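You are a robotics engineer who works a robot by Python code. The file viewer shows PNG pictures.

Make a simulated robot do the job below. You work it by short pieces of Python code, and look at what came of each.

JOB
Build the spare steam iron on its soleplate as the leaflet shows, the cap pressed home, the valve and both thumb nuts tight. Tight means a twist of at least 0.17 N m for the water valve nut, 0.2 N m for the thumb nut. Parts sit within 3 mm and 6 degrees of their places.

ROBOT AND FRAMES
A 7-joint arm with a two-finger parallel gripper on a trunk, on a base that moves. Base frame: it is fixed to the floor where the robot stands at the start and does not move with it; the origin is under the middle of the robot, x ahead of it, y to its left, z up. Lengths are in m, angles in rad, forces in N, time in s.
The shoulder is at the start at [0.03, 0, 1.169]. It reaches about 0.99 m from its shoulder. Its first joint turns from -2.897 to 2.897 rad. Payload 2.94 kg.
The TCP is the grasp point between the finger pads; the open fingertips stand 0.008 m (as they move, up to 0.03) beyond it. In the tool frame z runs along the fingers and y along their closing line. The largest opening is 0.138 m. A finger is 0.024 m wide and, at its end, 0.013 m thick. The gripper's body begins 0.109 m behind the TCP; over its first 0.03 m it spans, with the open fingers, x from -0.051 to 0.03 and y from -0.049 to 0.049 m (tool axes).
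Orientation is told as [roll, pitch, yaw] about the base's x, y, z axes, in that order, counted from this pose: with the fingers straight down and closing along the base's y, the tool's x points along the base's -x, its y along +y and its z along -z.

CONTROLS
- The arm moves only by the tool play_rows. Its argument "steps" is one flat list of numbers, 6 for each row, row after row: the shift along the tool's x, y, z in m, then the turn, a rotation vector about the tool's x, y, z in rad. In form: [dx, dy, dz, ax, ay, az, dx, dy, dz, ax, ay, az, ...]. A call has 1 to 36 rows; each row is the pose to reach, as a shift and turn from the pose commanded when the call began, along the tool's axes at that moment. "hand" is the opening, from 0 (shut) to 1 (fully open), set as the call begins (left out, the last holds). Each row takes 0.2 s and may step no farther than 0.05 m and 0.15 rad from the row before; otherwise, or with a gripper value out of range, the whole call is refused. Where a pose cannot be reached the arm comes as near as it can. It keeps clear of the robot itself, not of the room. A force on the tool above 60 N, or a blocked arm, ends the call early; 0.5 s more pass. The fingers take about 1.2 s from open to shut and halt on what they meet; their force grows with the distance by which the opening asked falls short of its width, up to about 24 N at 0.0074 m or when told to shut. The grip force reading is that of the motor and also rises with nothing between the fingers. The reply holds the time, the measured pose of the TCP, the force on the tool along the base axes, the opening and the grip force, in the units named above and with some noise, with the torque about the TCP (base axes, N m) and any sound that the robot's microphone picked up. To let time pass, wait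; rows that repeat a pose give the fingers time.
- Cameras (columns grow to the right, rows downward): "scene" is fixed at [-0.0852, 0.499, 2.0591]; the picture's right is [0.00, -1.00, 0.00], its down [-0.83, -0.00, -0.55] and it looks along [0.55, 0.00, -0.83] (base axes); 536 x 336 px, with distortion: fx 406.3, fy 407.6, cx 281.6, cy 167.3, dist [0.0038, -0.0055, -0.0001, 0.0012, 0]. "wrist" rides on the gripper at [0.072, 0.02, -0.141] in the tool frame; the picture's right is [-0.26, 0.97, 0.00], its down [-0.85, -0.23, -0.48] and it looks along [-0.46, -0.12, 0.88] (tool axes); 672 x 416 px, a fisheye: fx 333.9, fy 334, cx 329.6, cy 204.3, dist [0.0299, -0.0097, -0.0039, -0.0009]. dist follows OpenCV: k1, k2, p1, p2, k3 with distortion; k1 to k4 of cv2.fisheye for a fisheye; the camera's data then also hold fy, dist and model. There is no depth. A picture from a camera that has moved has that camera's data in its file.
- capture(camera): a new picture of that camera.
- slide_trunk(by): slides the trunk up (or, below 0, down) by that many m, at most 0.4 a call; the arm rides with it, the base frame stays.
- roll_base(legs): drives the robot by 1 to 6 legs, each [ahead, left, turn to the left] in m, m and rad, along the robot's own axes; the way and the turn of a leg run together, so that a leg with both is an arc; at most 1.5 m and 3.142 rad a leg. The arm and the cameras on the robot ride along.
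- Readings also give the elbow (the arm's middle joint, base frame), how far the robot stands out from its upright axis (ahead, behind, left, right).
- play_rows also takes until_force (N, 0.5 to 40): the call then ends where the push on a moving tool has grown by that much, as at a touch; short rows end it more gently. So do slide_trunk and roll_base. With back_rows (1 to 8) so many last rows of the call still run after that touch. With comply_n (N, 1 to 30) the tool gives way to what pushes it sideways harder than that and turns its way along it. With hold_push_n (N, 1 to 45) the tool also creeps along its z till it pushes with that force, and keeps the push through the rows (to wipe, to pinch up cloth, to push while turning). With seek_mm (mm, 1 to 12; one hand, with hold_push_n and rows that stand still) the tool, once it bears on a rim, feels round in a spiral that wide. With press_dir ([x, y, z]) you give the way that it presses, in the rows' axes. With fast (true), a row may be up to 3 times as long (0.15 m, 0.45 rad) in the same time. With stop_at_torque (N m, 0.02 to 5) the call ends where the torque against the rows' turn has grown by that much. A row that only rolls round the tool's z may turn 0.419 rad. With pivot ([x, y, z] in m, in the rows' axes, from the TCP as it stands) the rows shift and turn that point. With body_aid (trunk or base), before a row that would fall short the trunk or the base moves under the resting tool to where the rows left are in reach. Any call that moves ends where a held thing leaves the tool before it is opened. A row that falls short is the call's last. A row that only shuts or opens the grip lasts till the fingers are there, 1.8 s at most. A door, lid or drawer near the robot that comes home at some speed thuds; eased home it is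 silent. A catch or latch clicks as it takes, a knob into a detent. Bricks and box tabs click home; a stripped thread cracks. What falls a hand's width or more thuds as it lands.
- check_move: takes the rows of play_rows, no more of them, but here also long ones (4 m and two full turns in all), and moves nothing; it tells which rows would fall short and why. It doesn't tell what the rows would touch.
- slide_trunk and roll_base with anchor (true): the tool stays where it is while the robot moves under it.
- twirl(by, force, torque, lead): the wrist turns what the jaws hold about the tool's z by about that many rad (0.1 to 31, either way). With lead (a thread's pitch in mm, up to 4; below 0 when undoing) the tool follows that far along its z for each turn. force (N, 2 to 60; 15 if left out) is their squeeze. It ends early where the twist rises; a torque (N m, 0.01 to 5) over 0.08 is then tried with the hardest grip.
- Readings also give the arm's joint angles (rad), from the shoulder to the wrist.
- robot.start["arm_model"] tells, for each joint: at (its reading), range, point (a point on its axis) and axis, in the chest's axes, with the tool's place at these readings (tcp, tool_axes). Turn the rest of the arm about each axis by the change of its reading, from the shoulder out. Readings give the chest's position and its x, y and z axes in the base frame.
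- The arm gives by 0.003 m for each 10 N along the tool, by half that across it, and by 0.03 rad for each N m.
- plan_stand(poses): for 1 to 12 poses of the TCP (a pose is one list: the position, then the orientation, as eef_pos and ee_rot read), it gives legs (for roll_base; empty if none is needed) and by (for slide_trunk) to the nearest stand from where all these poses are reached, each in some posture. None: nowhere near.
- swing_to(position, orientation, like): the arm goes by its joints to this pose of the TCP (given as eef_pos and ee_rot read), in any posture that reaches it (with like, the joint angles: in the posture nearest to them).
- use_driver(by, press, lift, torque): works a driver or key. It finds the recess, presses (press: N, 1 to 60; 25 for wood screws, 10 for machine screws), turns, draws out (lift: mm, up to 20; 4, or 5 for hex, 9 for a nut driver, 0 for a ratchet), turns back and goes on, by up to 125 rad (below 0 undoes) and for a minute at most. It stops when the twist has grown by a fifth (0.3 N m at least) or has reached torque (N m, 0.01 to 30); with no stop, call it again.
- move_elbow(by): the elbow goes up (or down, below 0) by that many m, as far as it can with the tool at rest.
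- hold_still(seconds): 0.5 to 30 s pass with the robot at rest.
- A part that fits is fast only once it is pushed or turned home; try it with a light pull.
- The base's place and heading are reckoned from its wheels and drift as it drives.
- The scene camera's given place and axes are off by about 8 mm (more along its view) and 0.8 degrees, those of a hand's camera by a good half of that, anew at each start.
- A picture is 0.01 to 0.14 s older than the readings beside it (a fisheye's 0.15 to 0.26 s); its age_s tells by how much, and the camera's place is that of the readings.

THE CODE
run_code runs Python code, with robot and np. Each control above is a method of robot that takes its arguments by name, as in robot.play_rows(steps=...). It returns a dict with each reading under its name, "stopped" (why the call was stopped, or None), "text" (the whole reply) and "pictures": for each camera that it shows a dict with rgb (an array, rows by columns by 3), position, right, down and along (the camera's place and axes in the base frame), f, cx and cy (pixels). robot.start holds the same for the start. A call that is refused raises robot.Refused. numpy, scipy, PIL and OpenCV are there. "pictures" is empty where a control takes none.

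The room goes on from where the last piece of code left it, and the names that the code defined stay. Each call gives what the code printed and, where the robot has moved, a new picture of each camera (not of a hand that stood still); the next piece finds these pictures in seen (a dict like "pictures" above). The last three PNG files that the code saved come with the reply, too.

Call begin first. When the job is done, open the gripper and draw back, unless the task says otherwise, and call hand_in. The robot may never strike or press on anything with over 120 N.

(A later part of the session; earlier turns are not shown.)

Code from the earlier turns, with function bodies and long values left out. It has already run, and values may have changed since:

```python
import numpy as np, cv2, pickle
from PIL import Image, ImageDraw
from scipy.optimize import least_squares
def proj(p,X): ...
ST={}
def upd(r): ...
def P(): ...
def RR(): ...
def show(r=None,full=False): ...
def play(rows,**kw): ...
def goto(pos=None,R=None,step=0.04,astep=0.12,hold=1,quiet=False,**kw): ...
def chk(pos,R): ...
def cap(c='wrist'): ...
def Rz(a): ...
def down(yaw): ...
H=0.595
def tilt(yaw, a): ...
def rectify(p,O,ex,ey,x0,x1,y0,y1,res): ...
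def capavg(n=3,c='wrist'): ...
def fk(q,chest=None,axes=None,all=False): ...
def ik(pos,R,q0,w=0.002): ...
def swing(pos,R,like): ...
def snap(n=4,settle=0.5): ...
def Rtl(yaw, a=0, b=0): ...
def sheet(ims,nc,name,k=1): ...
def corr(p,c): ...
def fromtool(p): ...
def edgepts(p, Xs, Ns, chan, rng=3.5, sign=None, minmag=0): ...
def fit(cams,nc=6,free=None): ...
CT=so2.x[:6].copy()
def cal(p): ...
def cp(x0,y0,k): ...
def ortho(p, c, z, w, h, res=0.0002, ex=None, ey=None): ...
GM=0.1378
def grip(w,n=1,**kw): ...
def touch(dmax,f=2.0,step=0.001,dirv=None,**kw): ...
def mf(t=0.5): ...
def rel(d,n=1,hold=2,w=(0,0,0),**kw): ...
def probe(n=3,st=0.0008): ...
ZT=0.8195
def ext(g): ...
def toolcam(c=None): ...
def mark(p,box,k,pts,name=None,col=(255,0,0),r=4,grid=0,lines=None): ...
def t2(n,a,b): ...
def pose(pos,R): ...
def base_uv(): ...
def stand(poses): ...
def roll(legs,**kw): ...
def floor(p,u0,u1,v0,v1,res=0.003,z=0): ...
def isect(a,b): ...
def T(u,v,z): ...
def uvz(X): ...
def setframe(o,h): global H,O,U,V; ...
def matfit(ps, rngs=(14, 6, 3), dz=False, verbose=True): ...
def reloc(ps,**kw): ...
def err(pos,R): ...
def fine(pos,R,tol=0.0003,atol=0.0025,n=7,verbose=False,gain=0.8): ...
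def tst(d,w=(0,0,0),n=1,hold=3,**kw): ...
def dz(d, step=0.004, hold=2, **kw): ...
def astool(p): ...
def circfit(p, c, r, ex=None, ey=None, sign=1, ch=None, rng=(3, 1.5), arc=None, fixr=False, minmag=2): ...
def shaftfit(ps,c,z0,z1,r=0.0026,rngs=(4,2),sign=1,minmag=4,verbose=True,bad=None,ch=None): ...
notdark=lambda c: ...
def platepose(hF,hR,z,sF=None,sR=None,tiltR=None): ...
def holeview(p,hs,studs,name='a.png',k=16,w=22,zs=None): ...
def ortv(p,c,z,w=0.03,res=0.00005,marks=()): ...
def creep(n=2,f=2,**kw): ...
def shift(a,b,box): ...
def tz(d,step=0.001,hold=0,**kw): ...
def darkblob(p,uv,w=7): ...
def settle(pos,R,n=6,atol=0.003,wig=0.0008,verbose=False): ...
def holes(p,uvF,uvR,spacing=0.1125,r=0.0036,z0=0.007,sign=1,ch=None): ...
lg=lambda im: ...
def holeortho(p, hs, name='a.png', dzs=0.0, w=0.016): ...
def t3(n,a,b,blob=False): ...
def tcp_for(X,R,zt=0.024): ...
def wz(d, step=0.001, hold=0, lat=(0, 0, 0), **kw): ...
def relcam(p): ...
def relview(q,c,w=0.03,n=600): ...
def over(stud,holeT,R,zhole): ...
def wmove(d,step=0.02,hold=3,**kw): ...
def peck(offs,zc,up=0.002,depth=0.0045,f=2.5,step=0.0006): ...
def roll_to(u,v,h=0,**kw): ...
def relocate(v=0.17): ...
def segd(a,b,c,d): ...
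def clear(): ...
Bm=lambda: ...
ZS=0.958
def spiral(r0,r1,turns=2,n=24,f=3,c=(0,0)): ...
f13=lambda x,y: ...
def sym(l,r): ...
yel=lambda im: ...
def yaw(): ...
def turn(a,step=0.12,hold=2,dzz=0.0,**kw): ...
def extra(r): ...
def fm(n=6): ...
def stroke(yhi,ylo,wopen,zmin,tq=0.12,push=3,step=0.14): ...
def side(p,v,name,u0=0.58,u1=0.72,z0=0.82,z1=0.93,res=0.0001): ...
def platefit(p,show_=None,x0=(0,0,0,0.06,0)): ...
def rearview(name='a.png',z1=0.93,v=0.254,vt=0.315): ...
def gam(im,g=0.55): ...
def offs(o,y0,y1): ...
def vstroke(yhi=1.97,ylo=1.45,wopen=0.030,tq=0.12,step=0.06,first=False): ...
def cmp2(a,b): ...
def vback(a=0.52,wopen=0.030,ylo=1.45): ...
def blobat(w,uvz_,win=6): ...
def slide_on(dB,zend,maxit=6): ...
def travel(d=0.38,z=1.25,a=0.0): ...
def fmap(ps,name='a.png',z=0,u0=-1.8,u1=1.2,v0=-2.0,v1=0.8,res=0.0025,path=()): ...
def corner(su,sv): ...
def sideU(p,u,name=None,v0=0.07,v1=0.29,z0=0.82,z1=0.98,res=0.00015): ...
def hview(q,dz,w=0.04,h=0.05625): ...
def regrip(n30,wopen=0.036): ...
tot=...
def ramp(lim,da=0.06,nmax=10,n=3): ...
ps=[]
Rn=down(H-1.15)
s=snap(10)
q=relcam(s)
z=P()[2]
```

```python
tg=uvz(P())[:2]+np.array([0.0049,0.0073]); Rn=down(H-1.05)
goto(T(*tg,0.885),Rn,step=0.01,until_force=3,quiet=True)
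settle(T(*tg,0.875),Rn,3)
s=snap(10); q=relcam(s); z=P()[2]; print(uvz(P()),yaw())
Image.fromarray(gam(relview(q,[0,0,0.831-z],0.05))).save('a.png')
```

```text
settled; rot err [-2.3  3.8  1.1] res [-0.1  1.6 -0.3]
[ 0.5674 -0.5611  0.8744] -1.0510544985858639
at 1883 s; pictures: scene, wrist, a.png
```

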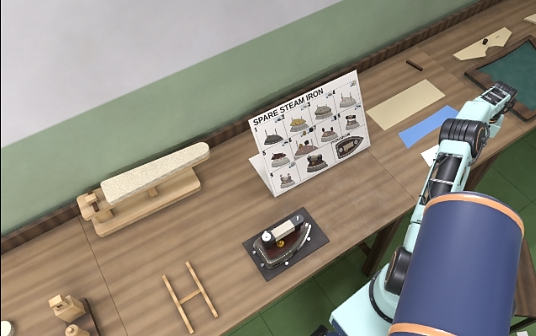

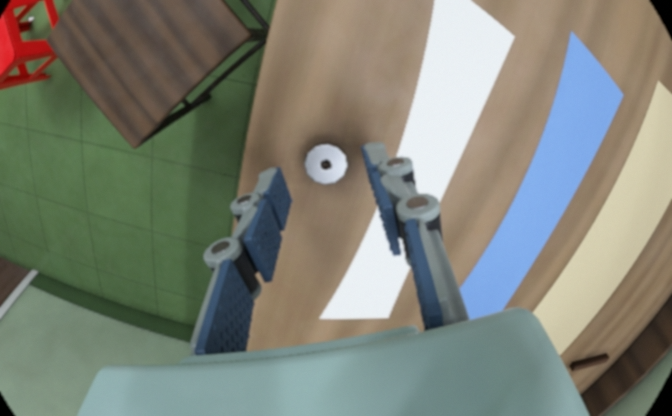

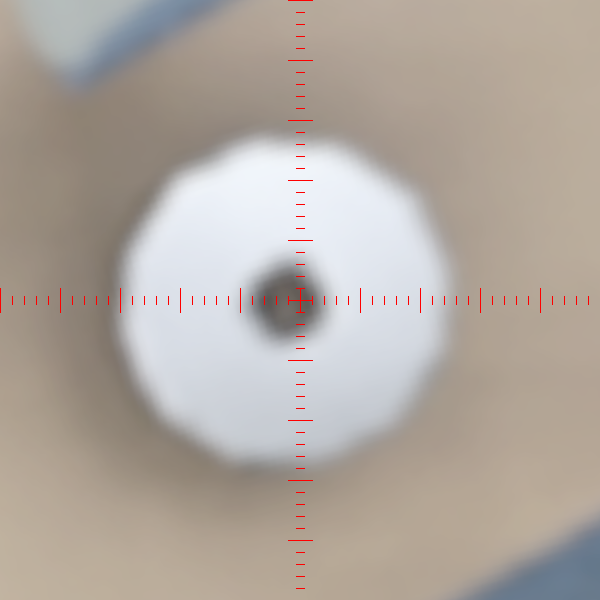

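```python
tg=uvz(P())[:2]+np.array([0.0,0.0008])
goto(T(*tg,0.855),Rn,step=0.004,until_force=3,quiet=True)
settle(T(*tg,0.8520),Rn,4)
r=grip(0.0,3); show(r); zg=P()[2]; Rg=RR(); print(mf(),zg,ST['ee_rot'])
wz(-0.03,0.005,hold=2)
s=snap(10); q=relcam(s); dB=zg-ZT
Image.fromarray(gam(relview(q,[0,0,0.831-zg],0.04))).save('b.png')
Rt=down(H+1.6)
goto(T(0.58,-0.45,1.04),Rn,quiet=True)
goto(T(0.64,-0.05,1.05),down(H+0.2),quiet=True)
goto(T(0.649,0.1275+0.02,1.03),Rt,quiet=True)
goto(T(0.649,0.1275+0.02,ZS+dB+0.007),Rt,step=0.01,until_force=3,quiet=True)
settle(T(0.649,0.1275+0.02,ZS+dB+0.007),Rt,4)
s=snap(10); q=relcam(s); z=P()[2]; print(uvz(P()),ST['ee_rot'],yaw())
Image.fromarray(np.hstack([gam(relview(q,[0,-0.02,0.959-z],0.03)),gam(relview(q,[0,-0.02,0.9455-z],0.04)),gam(relview(q,[0,0,0.831-zg],0.04))])).save('a.png')
```

```text
settled; rot err [ 0.1 -3.6 -0.9] res [ 0.1  -0.05  0.05]
t 1893.4 pos [0.8294, -0.2299, 0.8526] rot [-0.002, 0.003, -0.564] F [0.5, 0.6, 0.1] M [-0.03, 0.01, 0.0] gap 0.0255 gf 24.0 stop None
    mean force: [-0.09, -0.08, -0.13] | joints allow a turn about the tool's z of: [3.491, -2.967]
[-0.51  0.08 -0.19] 0.8526 [-0.002, 0.003, -0.564]
wz [ 0.5671 -0.5611  0.8826] F [-0.02, -0.23, -0.36] M [0.01, -0.02, -0.03] gap 0.0255 
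settled; rot err [-1.7 -1.  -2.9] res [-1.55  0.4   0.3 ]
[0.6488 0.1474 0.999 ] [0.0, -0.002, 2.088] 1.602945501414136
at 1914 s; pictures: scene, wrist, b.png, a.png
```

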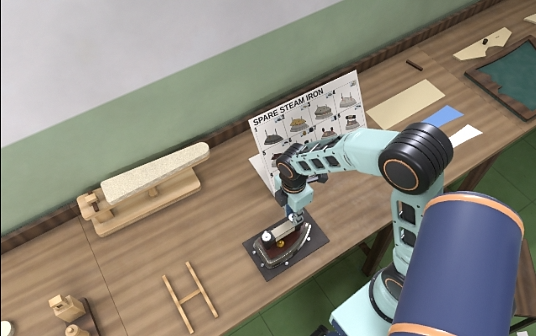

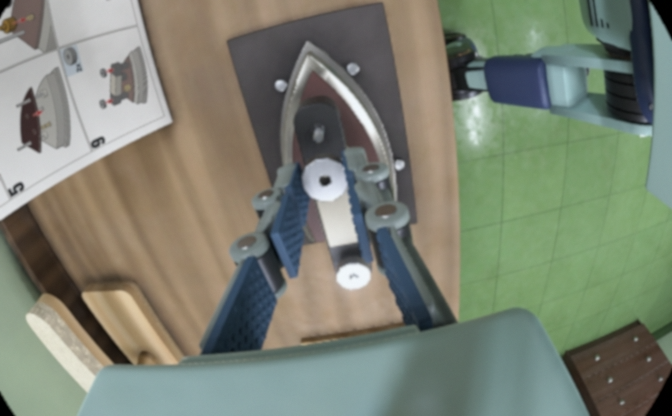

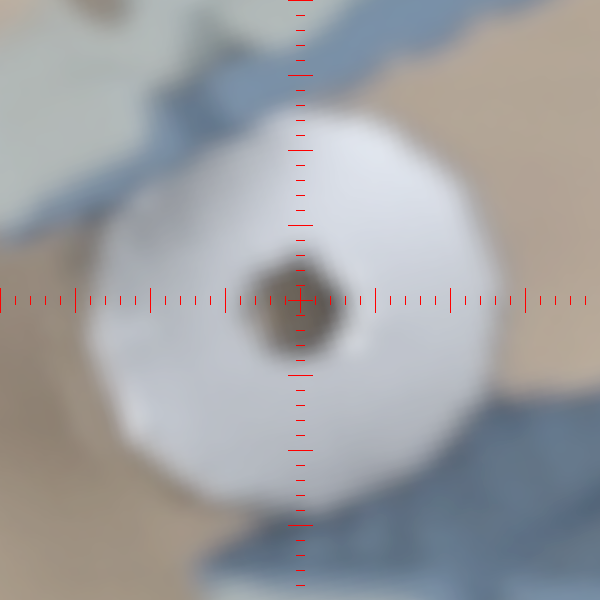

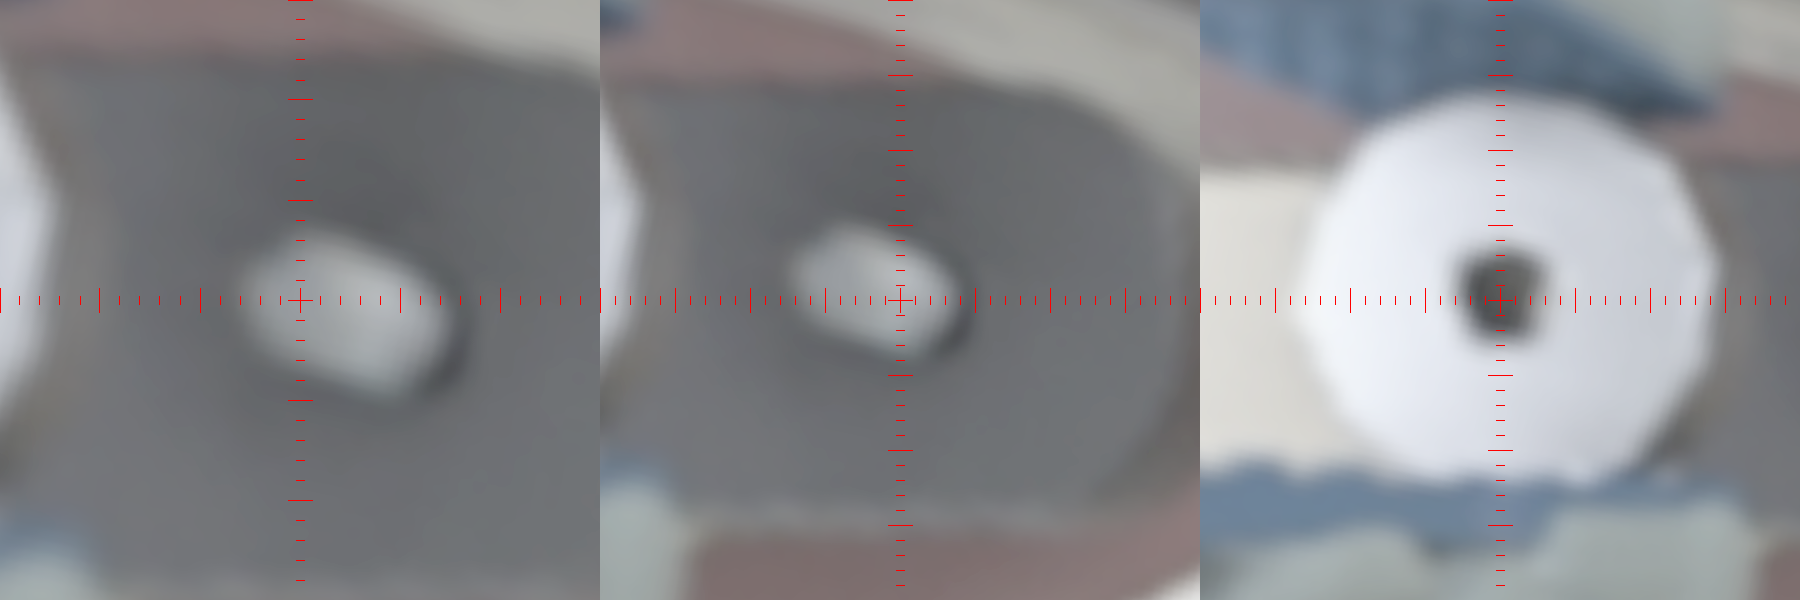

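```python
wmove([0.0,-0.0197,-0.003])
print(uvz(P()))
r=wz(0.018,0.0007,until_force=2.5); print(P()[2]-dB,extra(r))
s=snap(6); q=relcam(s); z=P()[2]
Image.fromarray(gam(relview(q,[0,0,0.831-zg],0.04))).save('a.png')
```

```text
[0.6476 0.1271 0.9953]
wz [0.6487 0.128  0.99  ] F [0.1, 0.5, 0.0] M [-0.02, 0.0, 0.01] gap 0.0255 stopped in row 10: the force on the tool changed by as much 
0.9569
at 1918 s; pictures: scene, wrist, a.png
```

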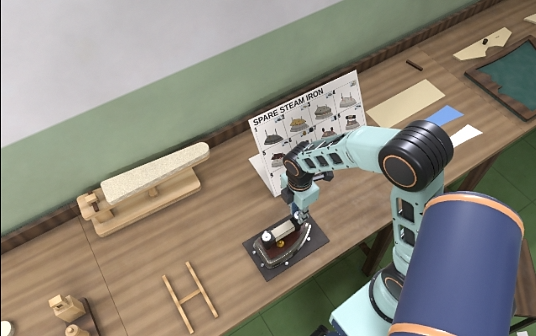

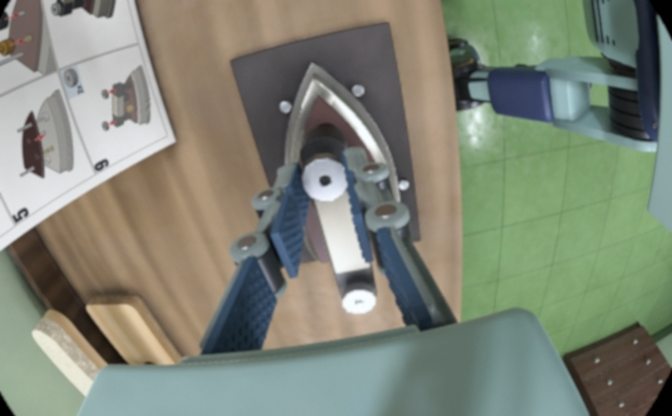

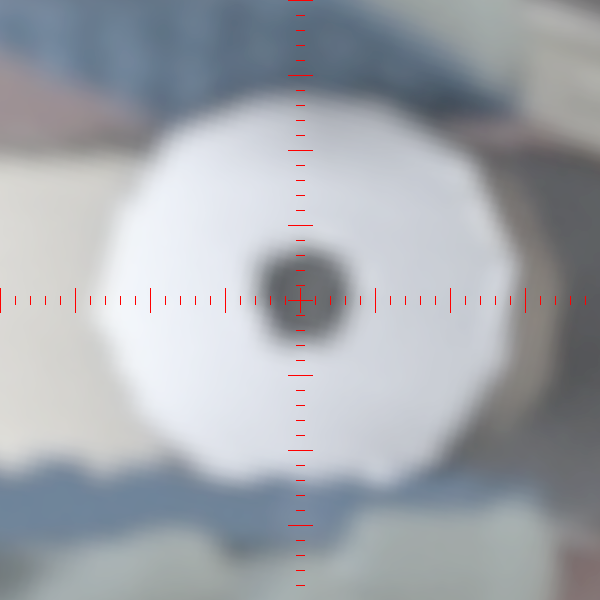

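```python
r=spiral(0.0003,0.0012,turns=2,n=18,f=3); print(P()[2]-dB)
s=snap(6); q=relcam(s); z=P()[2]
Image.fromarray(gam(relview(q,[0,0,0.831-zg],0.04))).save('a.png')
```

```text
spiral [0.6483 0.1308 0.9784] d [ -0.4   2.8 -11.6] F [-2.3, 3.1, -0.2] None
0.9453
at 1923 s; pictures: scene, wrist, a.png
```

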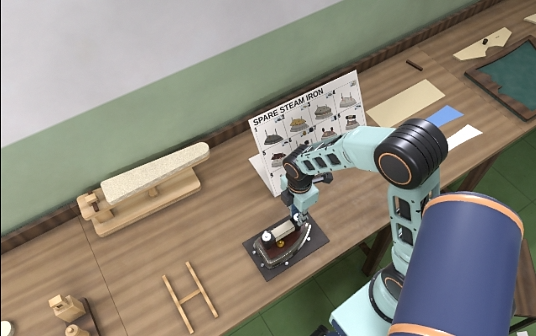

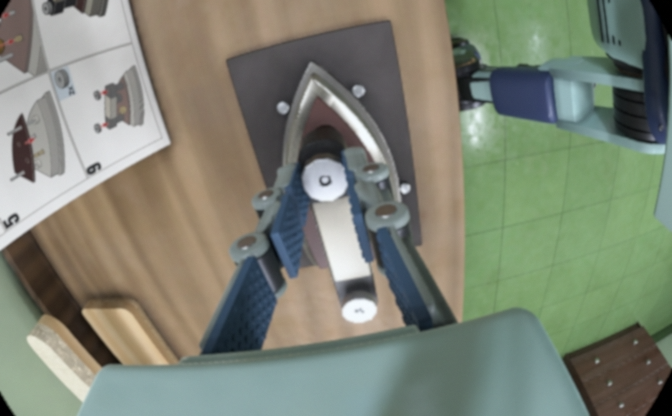

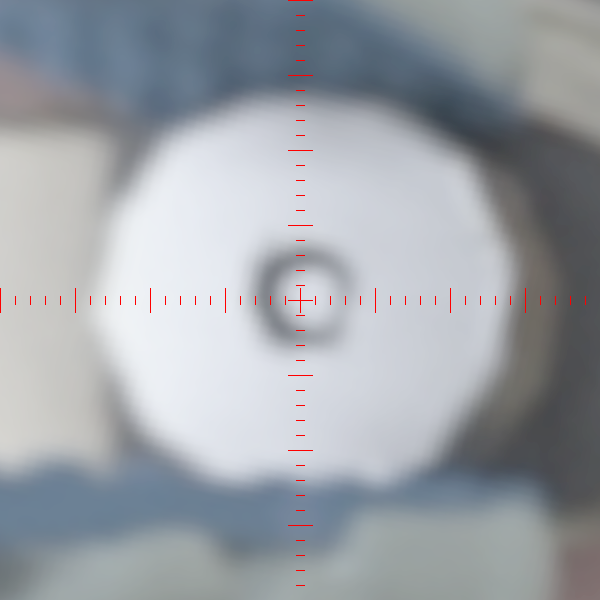

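```python
F=mf(1); print(F)
if np.hypot(*F[:2])>1.5: play([list(np.r_[RR().T@(np.r_[F[:2],0]/9000),0,0,0])]*2)
print(ST['text'].split('\n')[-1])
creep(2,3)
z0=P()[2]
r=turn(3.6,step=0.15,hold=2,hold_push_n=3,stop_at_torque=0.12); print((P()[2]-z0)*1000)
print(fm(3))
r=wz(-0.004,0.0004,until_force=6); print(extra(r),fm(2))
```

```text
[-2.21  3.41 -0.18]
chest axes: [[0.8568, 0.5156, 0.0], [-0.5156, 0.8568, 0.0], [0.0, 0.0, 1.0]]
creep [0.6482 0.1309 0.9783] d [-0.09  0.05  0.  ] F [-0.25, 0.51, 0.52] M [0.04, 0.1, 0.02] None
turn [0.6487 0.1288 0.9779] yaw -2.008 F [-0.42, 0.15, 3.19] M [0.0, -0.01, -0.04] gap 0.0247  
-0.39999999999995595
[-0.14   0.03   0.067  0.023  0.003 -0.023]
wz [0.6487 0.1289 0.9779] F [0.2, -0.8, -0.5] M [0.02, 0.03, -0.01] gap 0.0247 stopped in row 7: the force on the tool changed by as much a
 [-0.165 -0.575  0.115  0.01  -0.02  -0.01 ]
at 1935 s; pictures: scene, wrist
```

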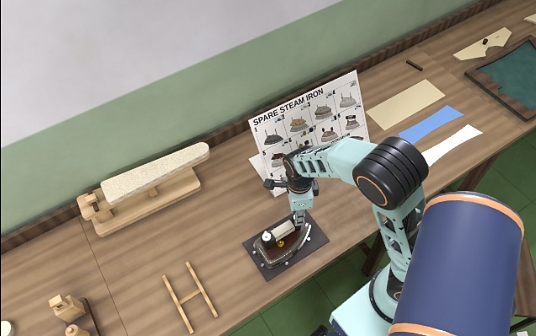

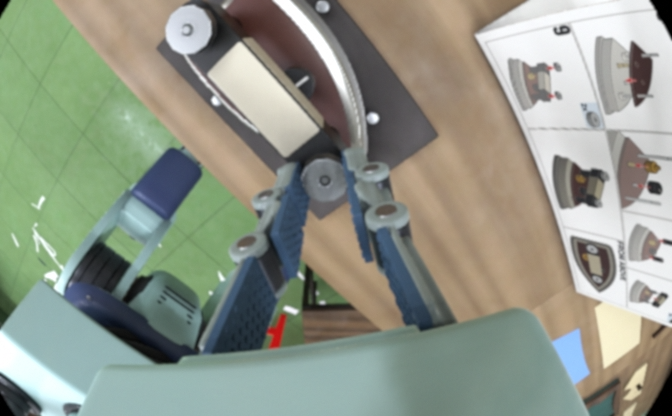

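```python
tot2=3.6
for k in range(8):
    regrip(7); y0=yaw()
    r=turn(3.665,step=0.12,hold=2,dzz=0.00035,stop_at_torque=0.11); tot2+=y0-yaw()
    if r['stopped'] or extra(r): break
print(tot2,fm(4))
```

```text
turn [0.6492 0.1292 0.9778] yaw -2.0 F [-0.16, 0.09, 0.37] M [0.0, 0.02, -0.04] gap 0.0267  
turn [0.6494 0.1295 0.9776] yaw -2.002 F [-0.13, -0.06, 0.0] M [0.0, -0.01, -0.01] gap 0.0268  
turn [0.6485 0.1292 0.9761] yaw -2.002 F [-0.01, 0.02, 0.13] M [0.06, 0.02, -0.01] gap 0.0251  
turn [0.6484 0.129  0.9759] yaw -2.001 F [0.01, 0.27, 0.19] M [-0.02, -0.01, -0.03] gap 0.027  
turn [0.6483 0.1289 0.9757] yaw -2.003 F [-0.04, 0.01, 0.09] M [0.02, -0.06, -0.01] gap 0.027  
turn [0.6484 0.129  0.9756] yaw -1.998 F [-0.02, -0.14, 0.43] M [0.01, -0.02, 0.07] gap 0.0251  
turn [0.6484 0.1299 0.9765] yaw 1.387 F [-0.1, 0.1, 0.1] M [0.04, 0.0, -0.04] gap 0.0269 stopped in row 3: the torque grew by the amount asked; the commanded pose is now 
25.893 [-0.105  0.232 -0.138  0.008 -0.012 -0.022]
at 2023 s; pictures: scene, wrist
```

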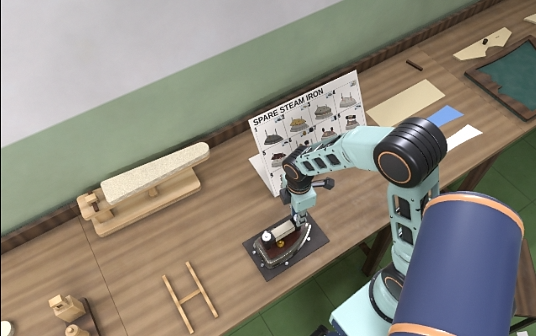

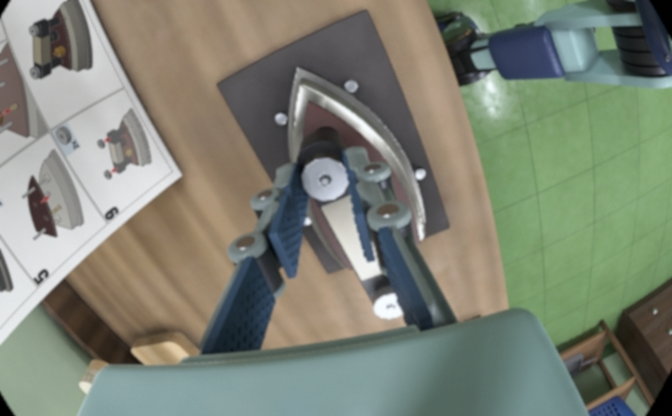

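```python
ramp(0.20,da=0.15,nmax=14,n=3)
```

```text
yaw 1.243 F [-0.04  -0.037 -0.08 ] Mz 0.063 gap 0.0269  
yaw 1.092 F [-0.127 -0.177  0.033] Mz 0.047 gap 0.0269  
yaw 0.944 F [-0.247 -0.033  0.343] Mz 0.09 gap 0.0269  
yaw 0.793 F [-0.04  -0.107  0.013] Mz 0.077 gap 0.0269  
yaw 0.647 F [ 0.073 -0.453 -0.307] Mz 0.06 gap 0.0269  
yaw 0.495 F [-0.01  -0.147  0.377] Mz 0.073 gap 0.0269  
yaw 0.344 F [-0.14  -0.337  0.127] Mz 0.07 gap 0.0269  
yaw 0.194 F [-0.023 -0.09   0.083] Mz 0.1 gap 0.0269  
yaw 0.04 F [ 0.027 -0.13  -0.17 ] Mz 0.073 gap 0.0269  
yaw -0.107 F [ 0.243  0.003 -0.05 ] Mz 0.093 gap 0.0269  
yaw -0.254 F [-0.187 -0.09  -0.103] Mz 0.023 gap 0.0269  
yaw -0.411 F [ 0.307 -0.127  0.073] Mz -0.07 gap 0.0259  
yaw -0.556 F [ 0.07  -0.187  0.04 ] Mz 0.1 gap 0.0252  
yaw -0.707 F [-0.29 -0.21  0.05] Mz 0.097 gap 0.0252
at 2054 s; pictures: scene, wrist
```

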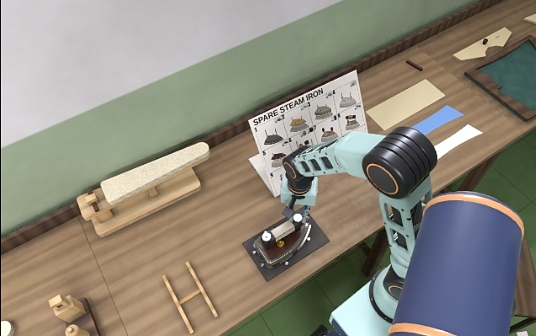

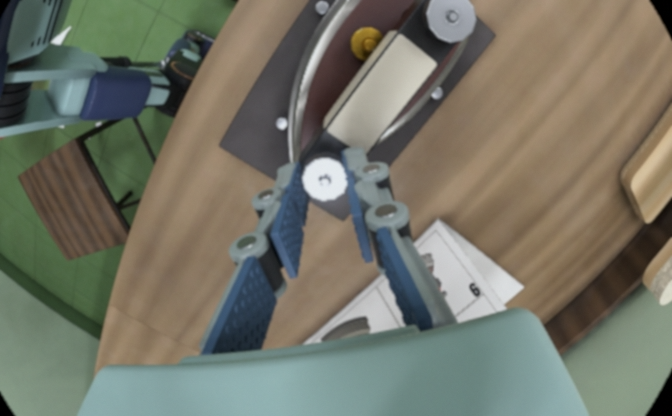

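```python
regrip(4); print(ST['finger_gap'],fm(3)); y0=yaw()
r=turn(3.0,step=0.09,hold=2,stop_at_torque=0.2); print(y0-yaw(),r['text'])
```

```text
0.0269 [-0.397 -0.4    0.07  -0.023  0.03   0.037]
turn [0.6479 0.129  0.9752] yaw 0.834 F [-0.4, 0.5, 0.1] M [0.04, -0.02, -0.17] gap 0.025 stopped in row 8: the torque grew by the amount asked; the commanded pose is now 
0.5539999999999994 time: 2062.9
eef_pos: [0.5792, 0.4176, 0.9752]
ee_rot: [0.001, 0.006, 1.319]
wrist_force: [-0.4, 0.5, 0.1]
moment: [0.04, -0.02, -0.17]
finger_gap: 0.025
grip_force: 23.9
joint angles: [-0.086, 0.251, 0.051, 2.267, -0.024, 0.628, -0.621]
elbow: [0.4025, 0.2716, 1.5111]
joints allow a turn about the tool's z of: [4.712, -3.316]
trunk travel left (down, up): [-0.392, 0.062]
robot x, y, heading: [0.2792, 0.1834, 0.543]
stands out: [0.436, 0.283, 0.288, 0.283]
chest position: [0.2771, 0.183, 1.1713]
chest axes: [[0.8567, 0.5157, 0.0], [-0.5157, 0.8567, 0.0], [0.0, 0.0, 1.0]]
stopped in row 8: the torque grew by the amount asked; the commanded pose is now the measured one
at 2063 s; pictures: scene, wrist
```

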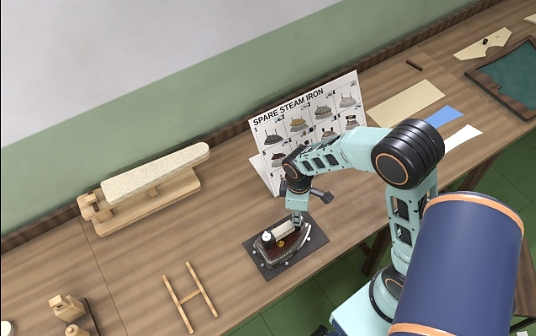

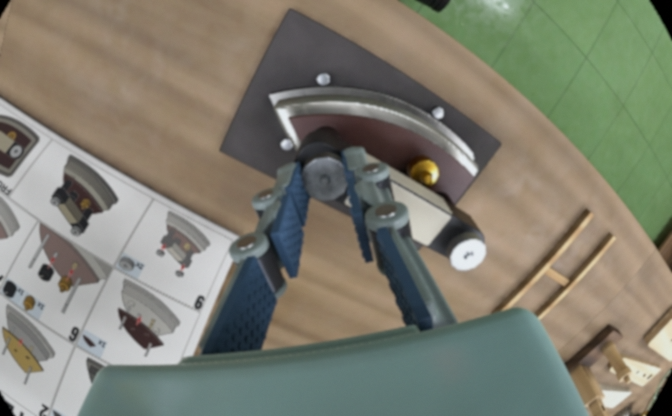

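```python
def ramp(lim,da=0.06,nmax=10,n=3):
    for k in range(nmax):
        r=play([[0,0,0,0,0,da/2],[0,0,0,0,0,da]]); e=extra(r); m0=r['moment'][2]
        a=[upd(robot.hold_still(seconds=0.5)) for i in range(n)]; ms=[x['moment'][2] for x in a]; e+=''.join(extra(x) for x in a)
        print('yaw',round(yaw(),3),'F',np.round(np.mean([x['mean force'] for x in a],0),1),'Mz',m0,ms,'gap',ST['finger_gap'],e,r['stopped'] or '')
        if np.mean(ms+[m0])>lim or r['stopped'] or 'heard' in e: break
    return np.mean(ms)
ramp(0.22,da=0.07,nmax=10,n=3)
```

```text
yaw 0.77 F [ 0.2 -0.1 -0.1] Mz 0.36 [0.14, 0.11, 0.09] gap 0.0253  
yaw 0.701 F [ 0.3 -0.5 -0. ] Mz 0.29 [0.14, 0.11, 0.1] gap 0.0253  
yaw 0.631 F [0.2 0.1 0.3] Mz 0.32 [0.11, 0.09, 0.1] gap 0.0253  
yaw 0.562 F [ 0.2 -0.1  0.2] Mz 0.31 [0.12, 0.09, 0.11] gap 0.0253  
yaw 0.491 F [ 0.2 -0.1  0.2] Mz 0.31 [0.19, 0.12, 0.09] gap 0.0253  
yaw 0.421 F [-0.1  0.1  0.1] Mz 0.29 [0.12, 0.09, 0.09] gap 0.0253  
yaw 0.354 F [ 0.2 -0.4  0. ] Mz 0.29 [0.13, 0.1, 0.11] gap 0.0253  
yaw 0.285 F [ 0.  -0.4  0. ] Mz 0.37 [0.36, 0.32, 0.29] gap 0.0258
at 2080 s; pictures: scene, wrist
```

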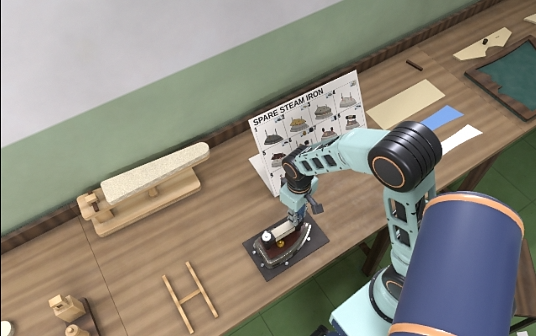

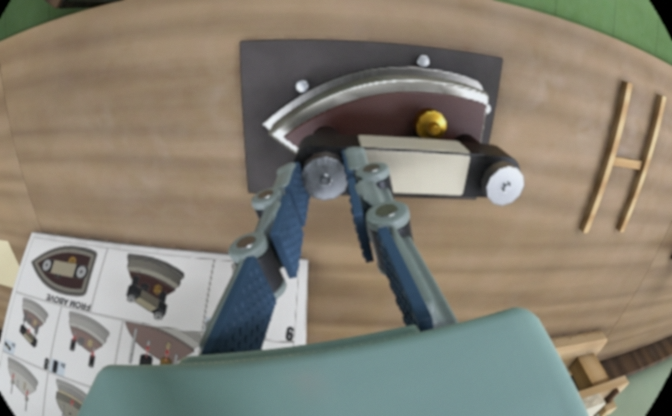

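```python
def toyaw(y,step=0.3):
    a=yaw()-y; n=max(1,int(np.ceil(abs(a)/step))); return play([[0,0,0,0,0,a*(i+1)/n] for i in range(n)]+[[0,0,0,0,0,a]])
def phase(q,dz,r0=0.0135,c=(0,0),N=12):
    ang=np.linspace(0,2*np.pi,360,endpoint=False); rs=np.arange(r0-0.003,r0+0.003,0.00005); c=np.array(c,float)
    for it in range(2):
        X=np.stack([c[0]+rs[None]*np.cos(ang)[:,None],c[1]+rs[None]*np.sin(ang)[:,None],np.full((360,len(rs)),dz)],-1)
        uv=proj(q,X.reshape(-1,3)).reshape(360,len(rs),2).astype(np.float32)
        im=cv2.remap(q['rgb'].astype(np.float32),uv[...,0],uv[...,1],cv2.INTER_CUBIC).mean(2)
        g=-np.gradient(cv2.GaussianBlur(im,(0,0),3),axis=1); w=np.clip(g-0.5*g.max(1,keepdims=True),0,None)+1e-9
        re=(w*rs).sum(1)/w.sum(1); wt=np.clip(g.max(1),0,None)
        A=np.c_[np.ones(360),np.cos(ang),np.sin(ang),np.cos(2*ang),np.sin(2*ang),np.cos(3*ang),np.sin(3*ang),np.cos(N*ang),np.sin(N*ang)]
        so=least_squares(lambda x:(A@x-re*1000)*wt/wt.mean(),np.r_[r0*1000,np.zeros(8)],loss='soft_l1',f_scale=0.1).x
        c=c+so[1:3]/1000
    return dict(r=round(so[0],2),c=np.round(c*1000,2),amp=round(np.hypot(*so[7:]),3),deg=round(np.degrees(np.arctan2(so[8],so[7]))/N,1))
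def nutshot(y=1.6):
    grip(0.055,2); toyaw(y); s=snap(12); q=relcam(s); dz=0.9555-P()[2]
    print(phase(q,dz),'yaw',round(yaw(),3)); return relview(q,[0,0,dz],0.04)
A=nutshot()
grip(0.0,3); print(ST['finger_gap'])
ramp(0.38,da=0.07,nmax=3,n=2)
B=nutshot()
Image.fromarray(np.hstack([A,B])).save('a.png')
```

```text
{'r': np.float64(13.42), 'c': array([-1.18, -1.21]), 'amp': np.float64(0.114), 'deg': np.float64(-1.5)} yaw 1.598
0.0266
yaw 1.538 F [-0.3  0.1 -0.1] Mz 0.15 [0.16, 0.11] gap 0.0266  
yaw 1.459 F [-0.  -0.   0.3] Mz 0.1 [0.11, 0.1] gap 0.0266  
yaw 1.391 F [ 0.  -0.2  0.2] Mz 0.03 [0.04, 0.03] gap 0.0266  
{'r': np.float64(13.48), 'c': array([-0.25, -1.18]), 'amp': np.float64(0.123), 'deg': np.float64(-0.7)} yaw 1.597
at 2091 s; pictures: scene, wrist, a.png
```

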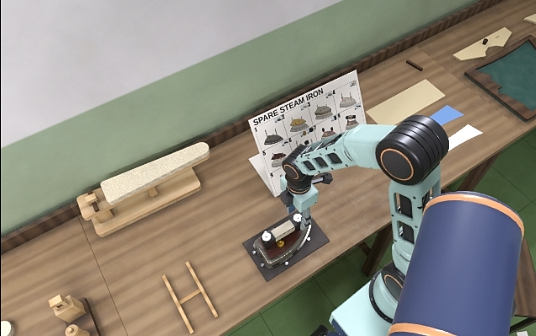

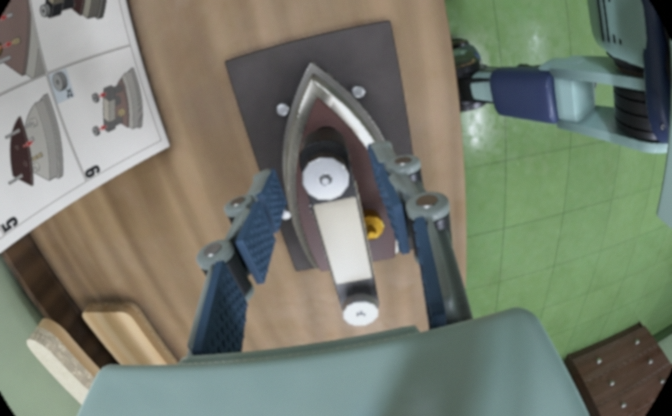

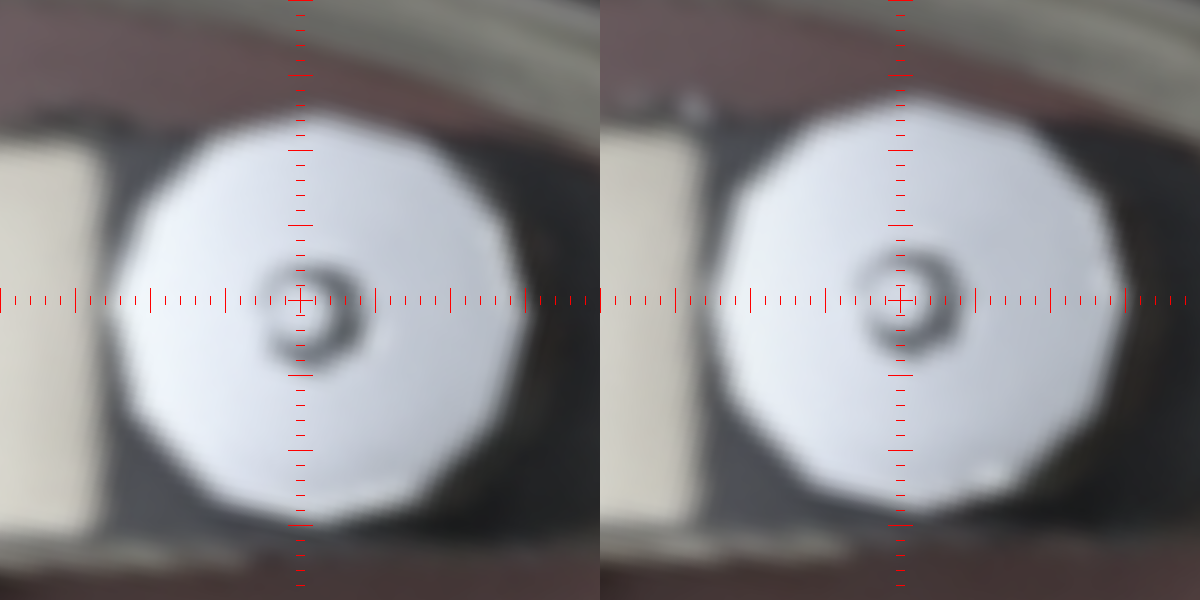

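```python
wmove([-0.0002,-0.0006,0]); toyaw(np.radians(104+3)); grip(0.0,4); print(ST['finger_gap'],ST['grip_force'],fm(2))
ramp(0.33,da=0.035,nmax=7,n=2)
C=nutshot()
Image.fromarray(np.hstack([B,C])).save('a.png')
```

```text
0.0257 24.0 [-0.02   0.135  0.11   0.02  -0.04   0.115]
yaw 1.848 F [-0.2 -0.2  0. ] Mz 0.38 [0.38, 0.36] gap 0.0257  
{'r': np.float64(13.38), 'c': array([-0.14, -1.19]), 'amp': np.float64(0.127), 'deg': np.float64(-0.8)} yaw 1.596
at 2098 s; pictures: scene, wrist, a.png
```

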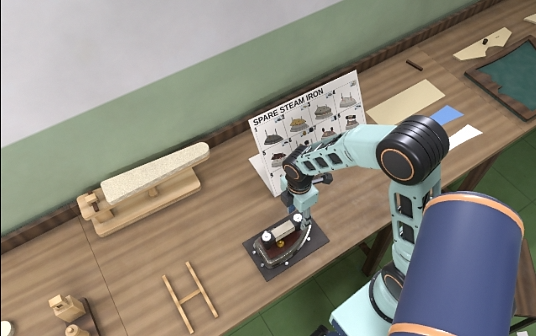

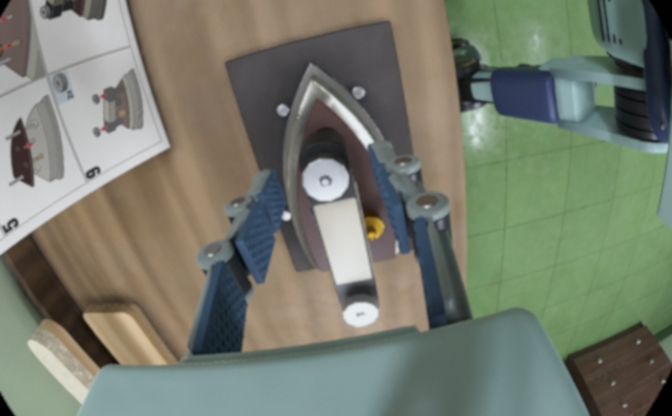

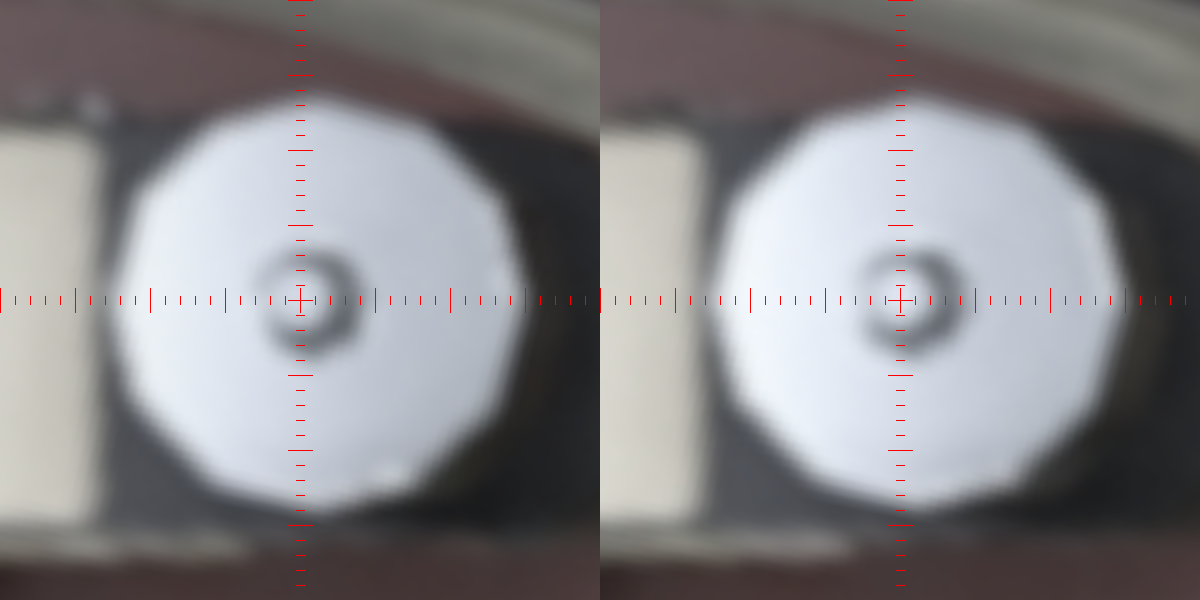

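```python
zn=P()[2]; print(zn)
wz(-0.035,0.008); wmove([0,0.1125-0.001,0]); wz(0.034,0.004,until_force=3)
print(uvz(P()))
A=nutshot(); Image.fromarray(A).save('a.png')
```

```text
0.9756
wz [0.6493 0.129  1.011 ] F [-0.4, -0.5, 0.3] M [0.0, 0.0, 0.0] gap 0.055 
wz [0.6484 0.2395 0.9767] F [0.5, -0.3, -0.1] M [-0.01, 0.01, -0.03] gap 0.055 
[0.6484 0.2395 0.9767]
{'r': np.float64(13.25), 'c': array([ 0.43, -0.69]), 'amp': np.float64(0.121), 'deg': np.float64(4.9)} yaw 1.605
at 2105 s; pictures: scene, wrist, a.png
```

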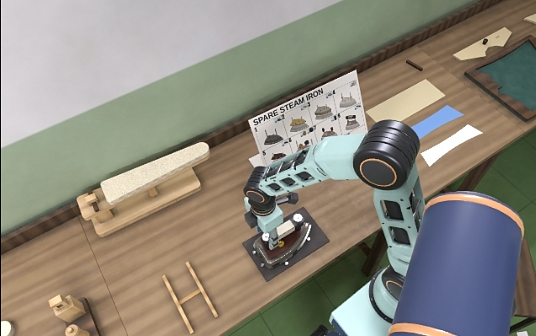

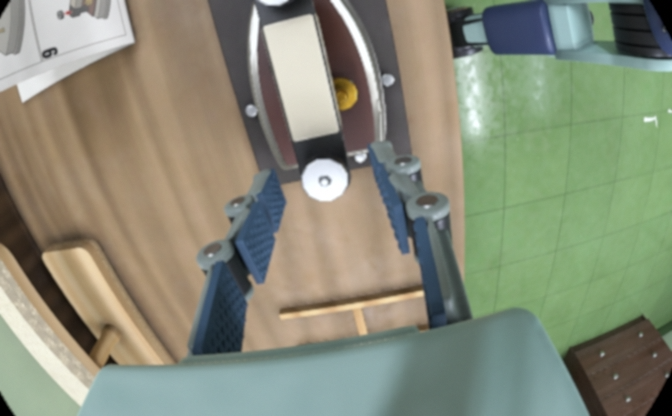

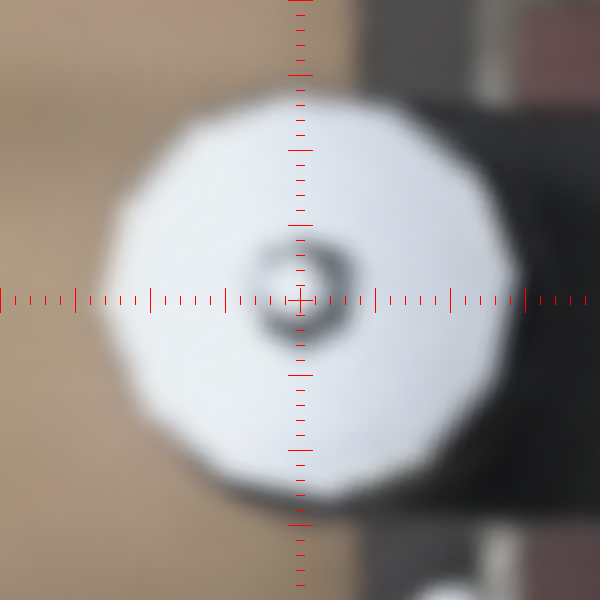

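```python
toyaw(np.radians(109.9)); grip(0.0,4); print(ST['finger_gap'],ST['grip_force'],fm(2))
ramp(0.28,da=0.09,nmax=34,n=2)
```

```text
0.026 23.5 [1.485 1.69  0.205 0.    0.    0.05 ]
yaw 1.823 F [2.9 0.7 0.4] Mz 0.14 [0.06, 0.07] gap 0.026  
yaw 1.738 F [2.8 0.2 0.1] Mz 0.11 [0.09, 0.05] gap 0.026  
yaw 1.648 F [ 2.5 -0.2 -0.1] Mz 0.09 [0.08, -0.01] gap 0.026  
yaw 1.56 F [ 3.4 -0.9 -0. ] Mz 0.12 [0.1, 0.04] gap 0.026  
yaw 1.468 F [2.8 0.1 0.2] Mz 0.16 [0.04, 0.02] gap 0.026  
yaw 1.378 F [ 3.5 -0.5 -0.2] Mz 0.16 [0.09, 0.06] gap 0.026  
yaw 1.285 F [0.3 0.3 0. ] Mz 0.11 [0.09, 0.03] gap 0.026  
yaw 1.197 F [0.3 0.1 0.2] Mz 0.15 [0.07, 0.06] gap 0.026  
yaw 1.105 F [-0.2 -0.2  0.1] Mz 0.19 [0.07, 0.06] gap 0.026  
yaw 1.023 F [-0.  -0.   0.1] Mz 0.17 [0.04, 0.07] gap 0.026  
yaw 0.928 F [ 0.2 -0.2  0.1] Mz 0.16 [0.13, 0.02] gap 0.026  
yaw 0.84 F [-0.2 -0.  -0.1] Mz 0.18 [0.05, 0.07] gap 0.026  
yaw 0.747 F [ 0.2  0.2 -0.1] Mz 0.18 [0.13, 0.07] gap 0.026  
yaw 0.66 F [ 0.6 -0.  -0.2] Mz 0.24 [0.11, 0.03] gap 0.026  
yaw 0.565 F [0.1 2.6 0.1] Mz 0.21 [0.11, 0.09] gap 0.026  
yaw 0.479 F [ 0.2  1.8 -0.1] Mz 0.22 [0.13, 0.1] gap 0.026  
yaw 0.387 F [-0.2  0.5 -0. ] Mz 0.22 [0.07, 0.06] gap 0.026  
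yaw 0.304 F [ 0.5 -0.3 -0.3] Mz 0.3 [0.26, 0.24] gap 0.0264  
yaw 0.214 F [-0.  -0.1  0.3] Mz 0.23 [0.23, 0.22] gap 0.0267  
yaw 0.119 F [ 0.2  2.4 -0.1] Mz 0.17 [0.15, 0.12] gap 0.0267  
yaw 0.028 F [-2.   1.4 -0.1] Mz 0.11 [0.11, 0.13] gap 0.0267  
yaw -0.064 F [-2.3  1.7 -0.1] Mz 0.06 [0.03, 0.05] gap 0.0267  
yaw -0.153 F [-1.1  2.5  0.2] Mz -0.01 [0.01, -0.01] gap 0.026  
yaw -0.247 F [-0.4  2.5  0.3] Mz -0.09 [-0.09, -0.11] gap 0.0257  
yaw -0.324 F [-1.3  3.   0.1] Mz 0.29 [0.25, 0.29] gap 0.0253  
yaw -0.415 F [-2.1  3.7  0. ] Mz 0.31 [0.26, 0.31] gap 0.0261
at 2152 s; pictures: scene, wrist
```

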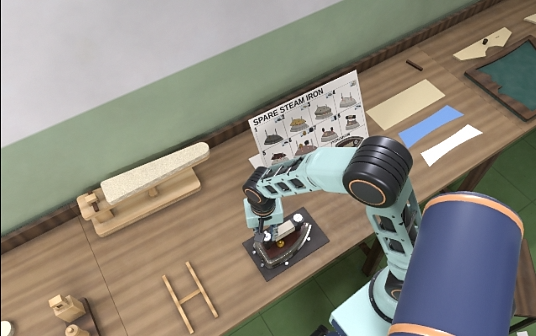

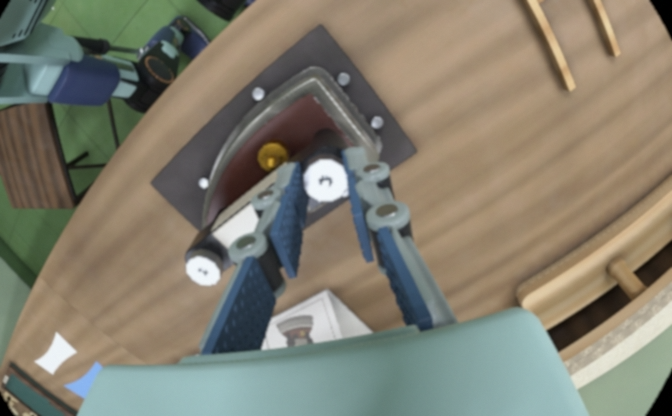

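```python
def nutshot(y=1.6):
    grip(0.055,2); toyaw(y); s=snap(12); q=relcam(s); dz=0.9555-P()[2]; ph=phase(q,dz)
    print(ph,'yaw',round(yaw(),3)); return relview(q,[0,0,dz],0.04),ph
A,ph=nutshot()
toyaw(np.radians(90+(ph['deg']+15)+3)); grip(0.0,4); print(ST['finger_gap'],ST['grip_force'],fm(2))
ramp(0.32,da=0.03,nmax=5,n=2)
B,ph=nutshot()
Image.fromarray(np.hstack([A,B])).save('a.png')
```

```text
{'r': np.float64(13.2), 'c': array([ 0.55, -1.06]), 'amp': np.float64(0.112), 'deg': np.float64(4.9)} yaw 1.591
0.0259 24.1 [ 1.875  2.165  0.105  0.015 -0.005  0.13 ]
yaw 1.945 F [1.1 2.8 0.1] Mz 0.37 [0.31, 0.32] gap 0.0262  
{'r': np.float64(13.28), 'c': array([ 0.66, -0.79]), 'amp': np.float64(0.124), 'deg': np.float64(5.5)} yaw 1.599
at 2163 s; pictures: scene, wrist, a.png
```

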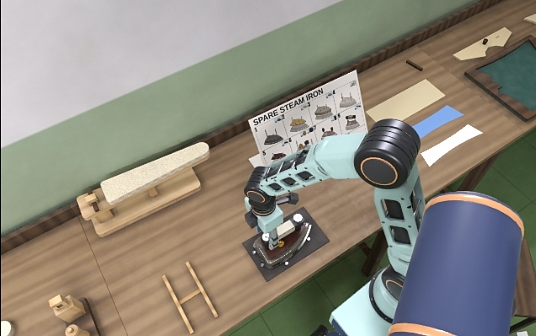

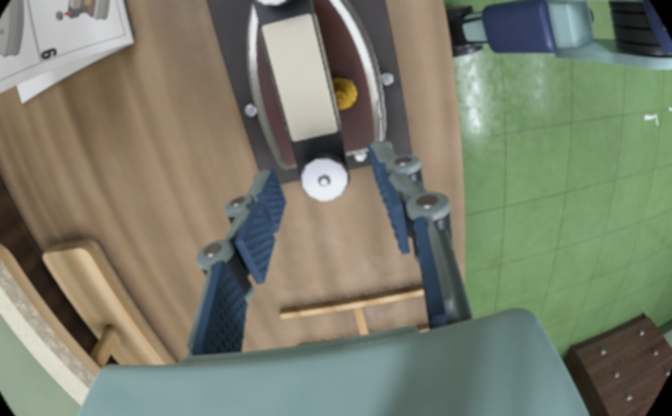

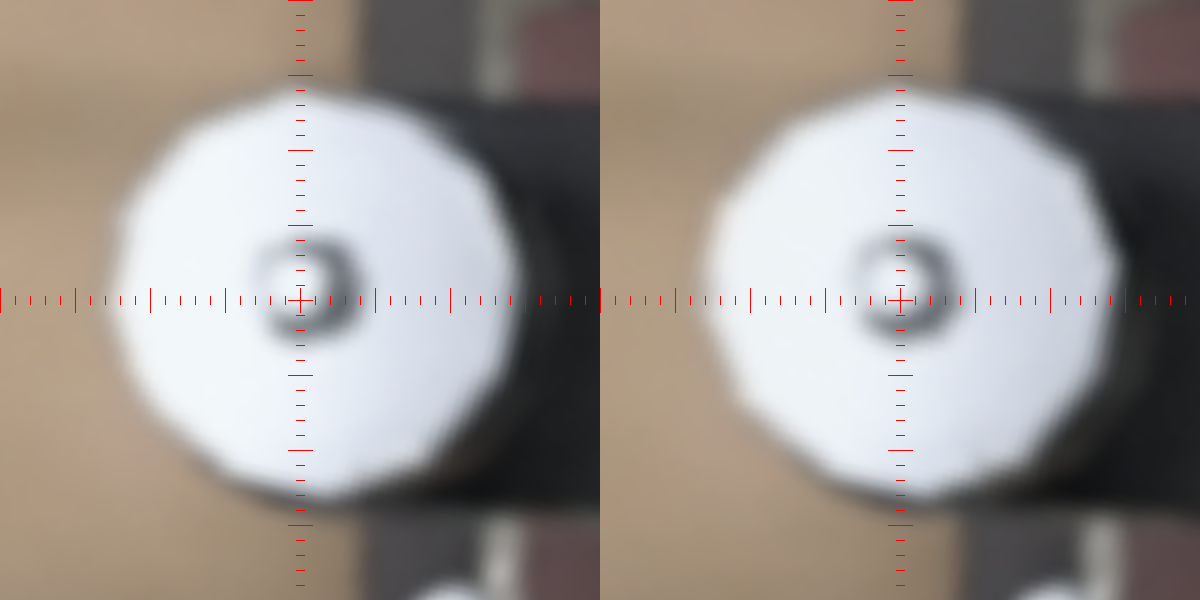

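```python
wz(-0.06,0.01)
goto(T(0.62,0.30,1.08),down(H+0.3),astep=0.14,quiet=True); grip(0.028,2)
s=snap(8); print(ST['finger_gap'])
q=dict(s); q['tp']=np.zeros(3); q['tR']=np.eye(3); qt=corr(fromtool(q),CT); print(qt['position'])
def grid(im,x0,y1,res,step=0.01):
    I=Image.fromarray(im); d=ImageDraw.Draw(I)
    for x in np.arange(np.ceil(x0/step)*step,x0+I.width*res,step): d.line([(x-x0)/res,0,(x-x0)/res,I.height],fill=(255,255,0)); d.text(((x-x0)/res+2,2),'%d'%round(x*1000),fill=(255,0,0))
    for y in np.arange(np.floor(y1/step)*step,y1-I.height*res,-step): d.line([0,(y1-y)/res,I.width,(y1-y)/res],fill=(255,255,0)); d.text((2,(y1-y)/res+2),'%d'%round(-y*1000),fill=(255,0,0))
    return np.array(I)
ex,ey,ez=np.eye(3); res=0.00015
A=grid(rectify(qt,ex*0.012,ey,-ez,-0.055,0.055,-0.04,0.08,res),-0.055,0.08,res)
B=grid(rectify(qt,ex*0.015,ey,-ez,-0.055,0.055,-0.04,0.08,res),-0.055,0.08,res)
C=grid(rectify(qt,-ey*ST['finger_gap']/2,ex,-ez,-0.03,0.03,-0.04,0.08,res),-0.03,0.08,res)
Image.fromarray(np.hstack([A,B,C])).save('a.png')
```

```text
wz [0.6493 0.2403 1.0358] F [-0.1, 0.2, -0.9] M [0.0, 0.02, 0.02] gap 0.0548 
0.0278
[ 0.0783  0.0221 -0.1527]
at 2168 s; pictures: scene, wrist, a.png
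```

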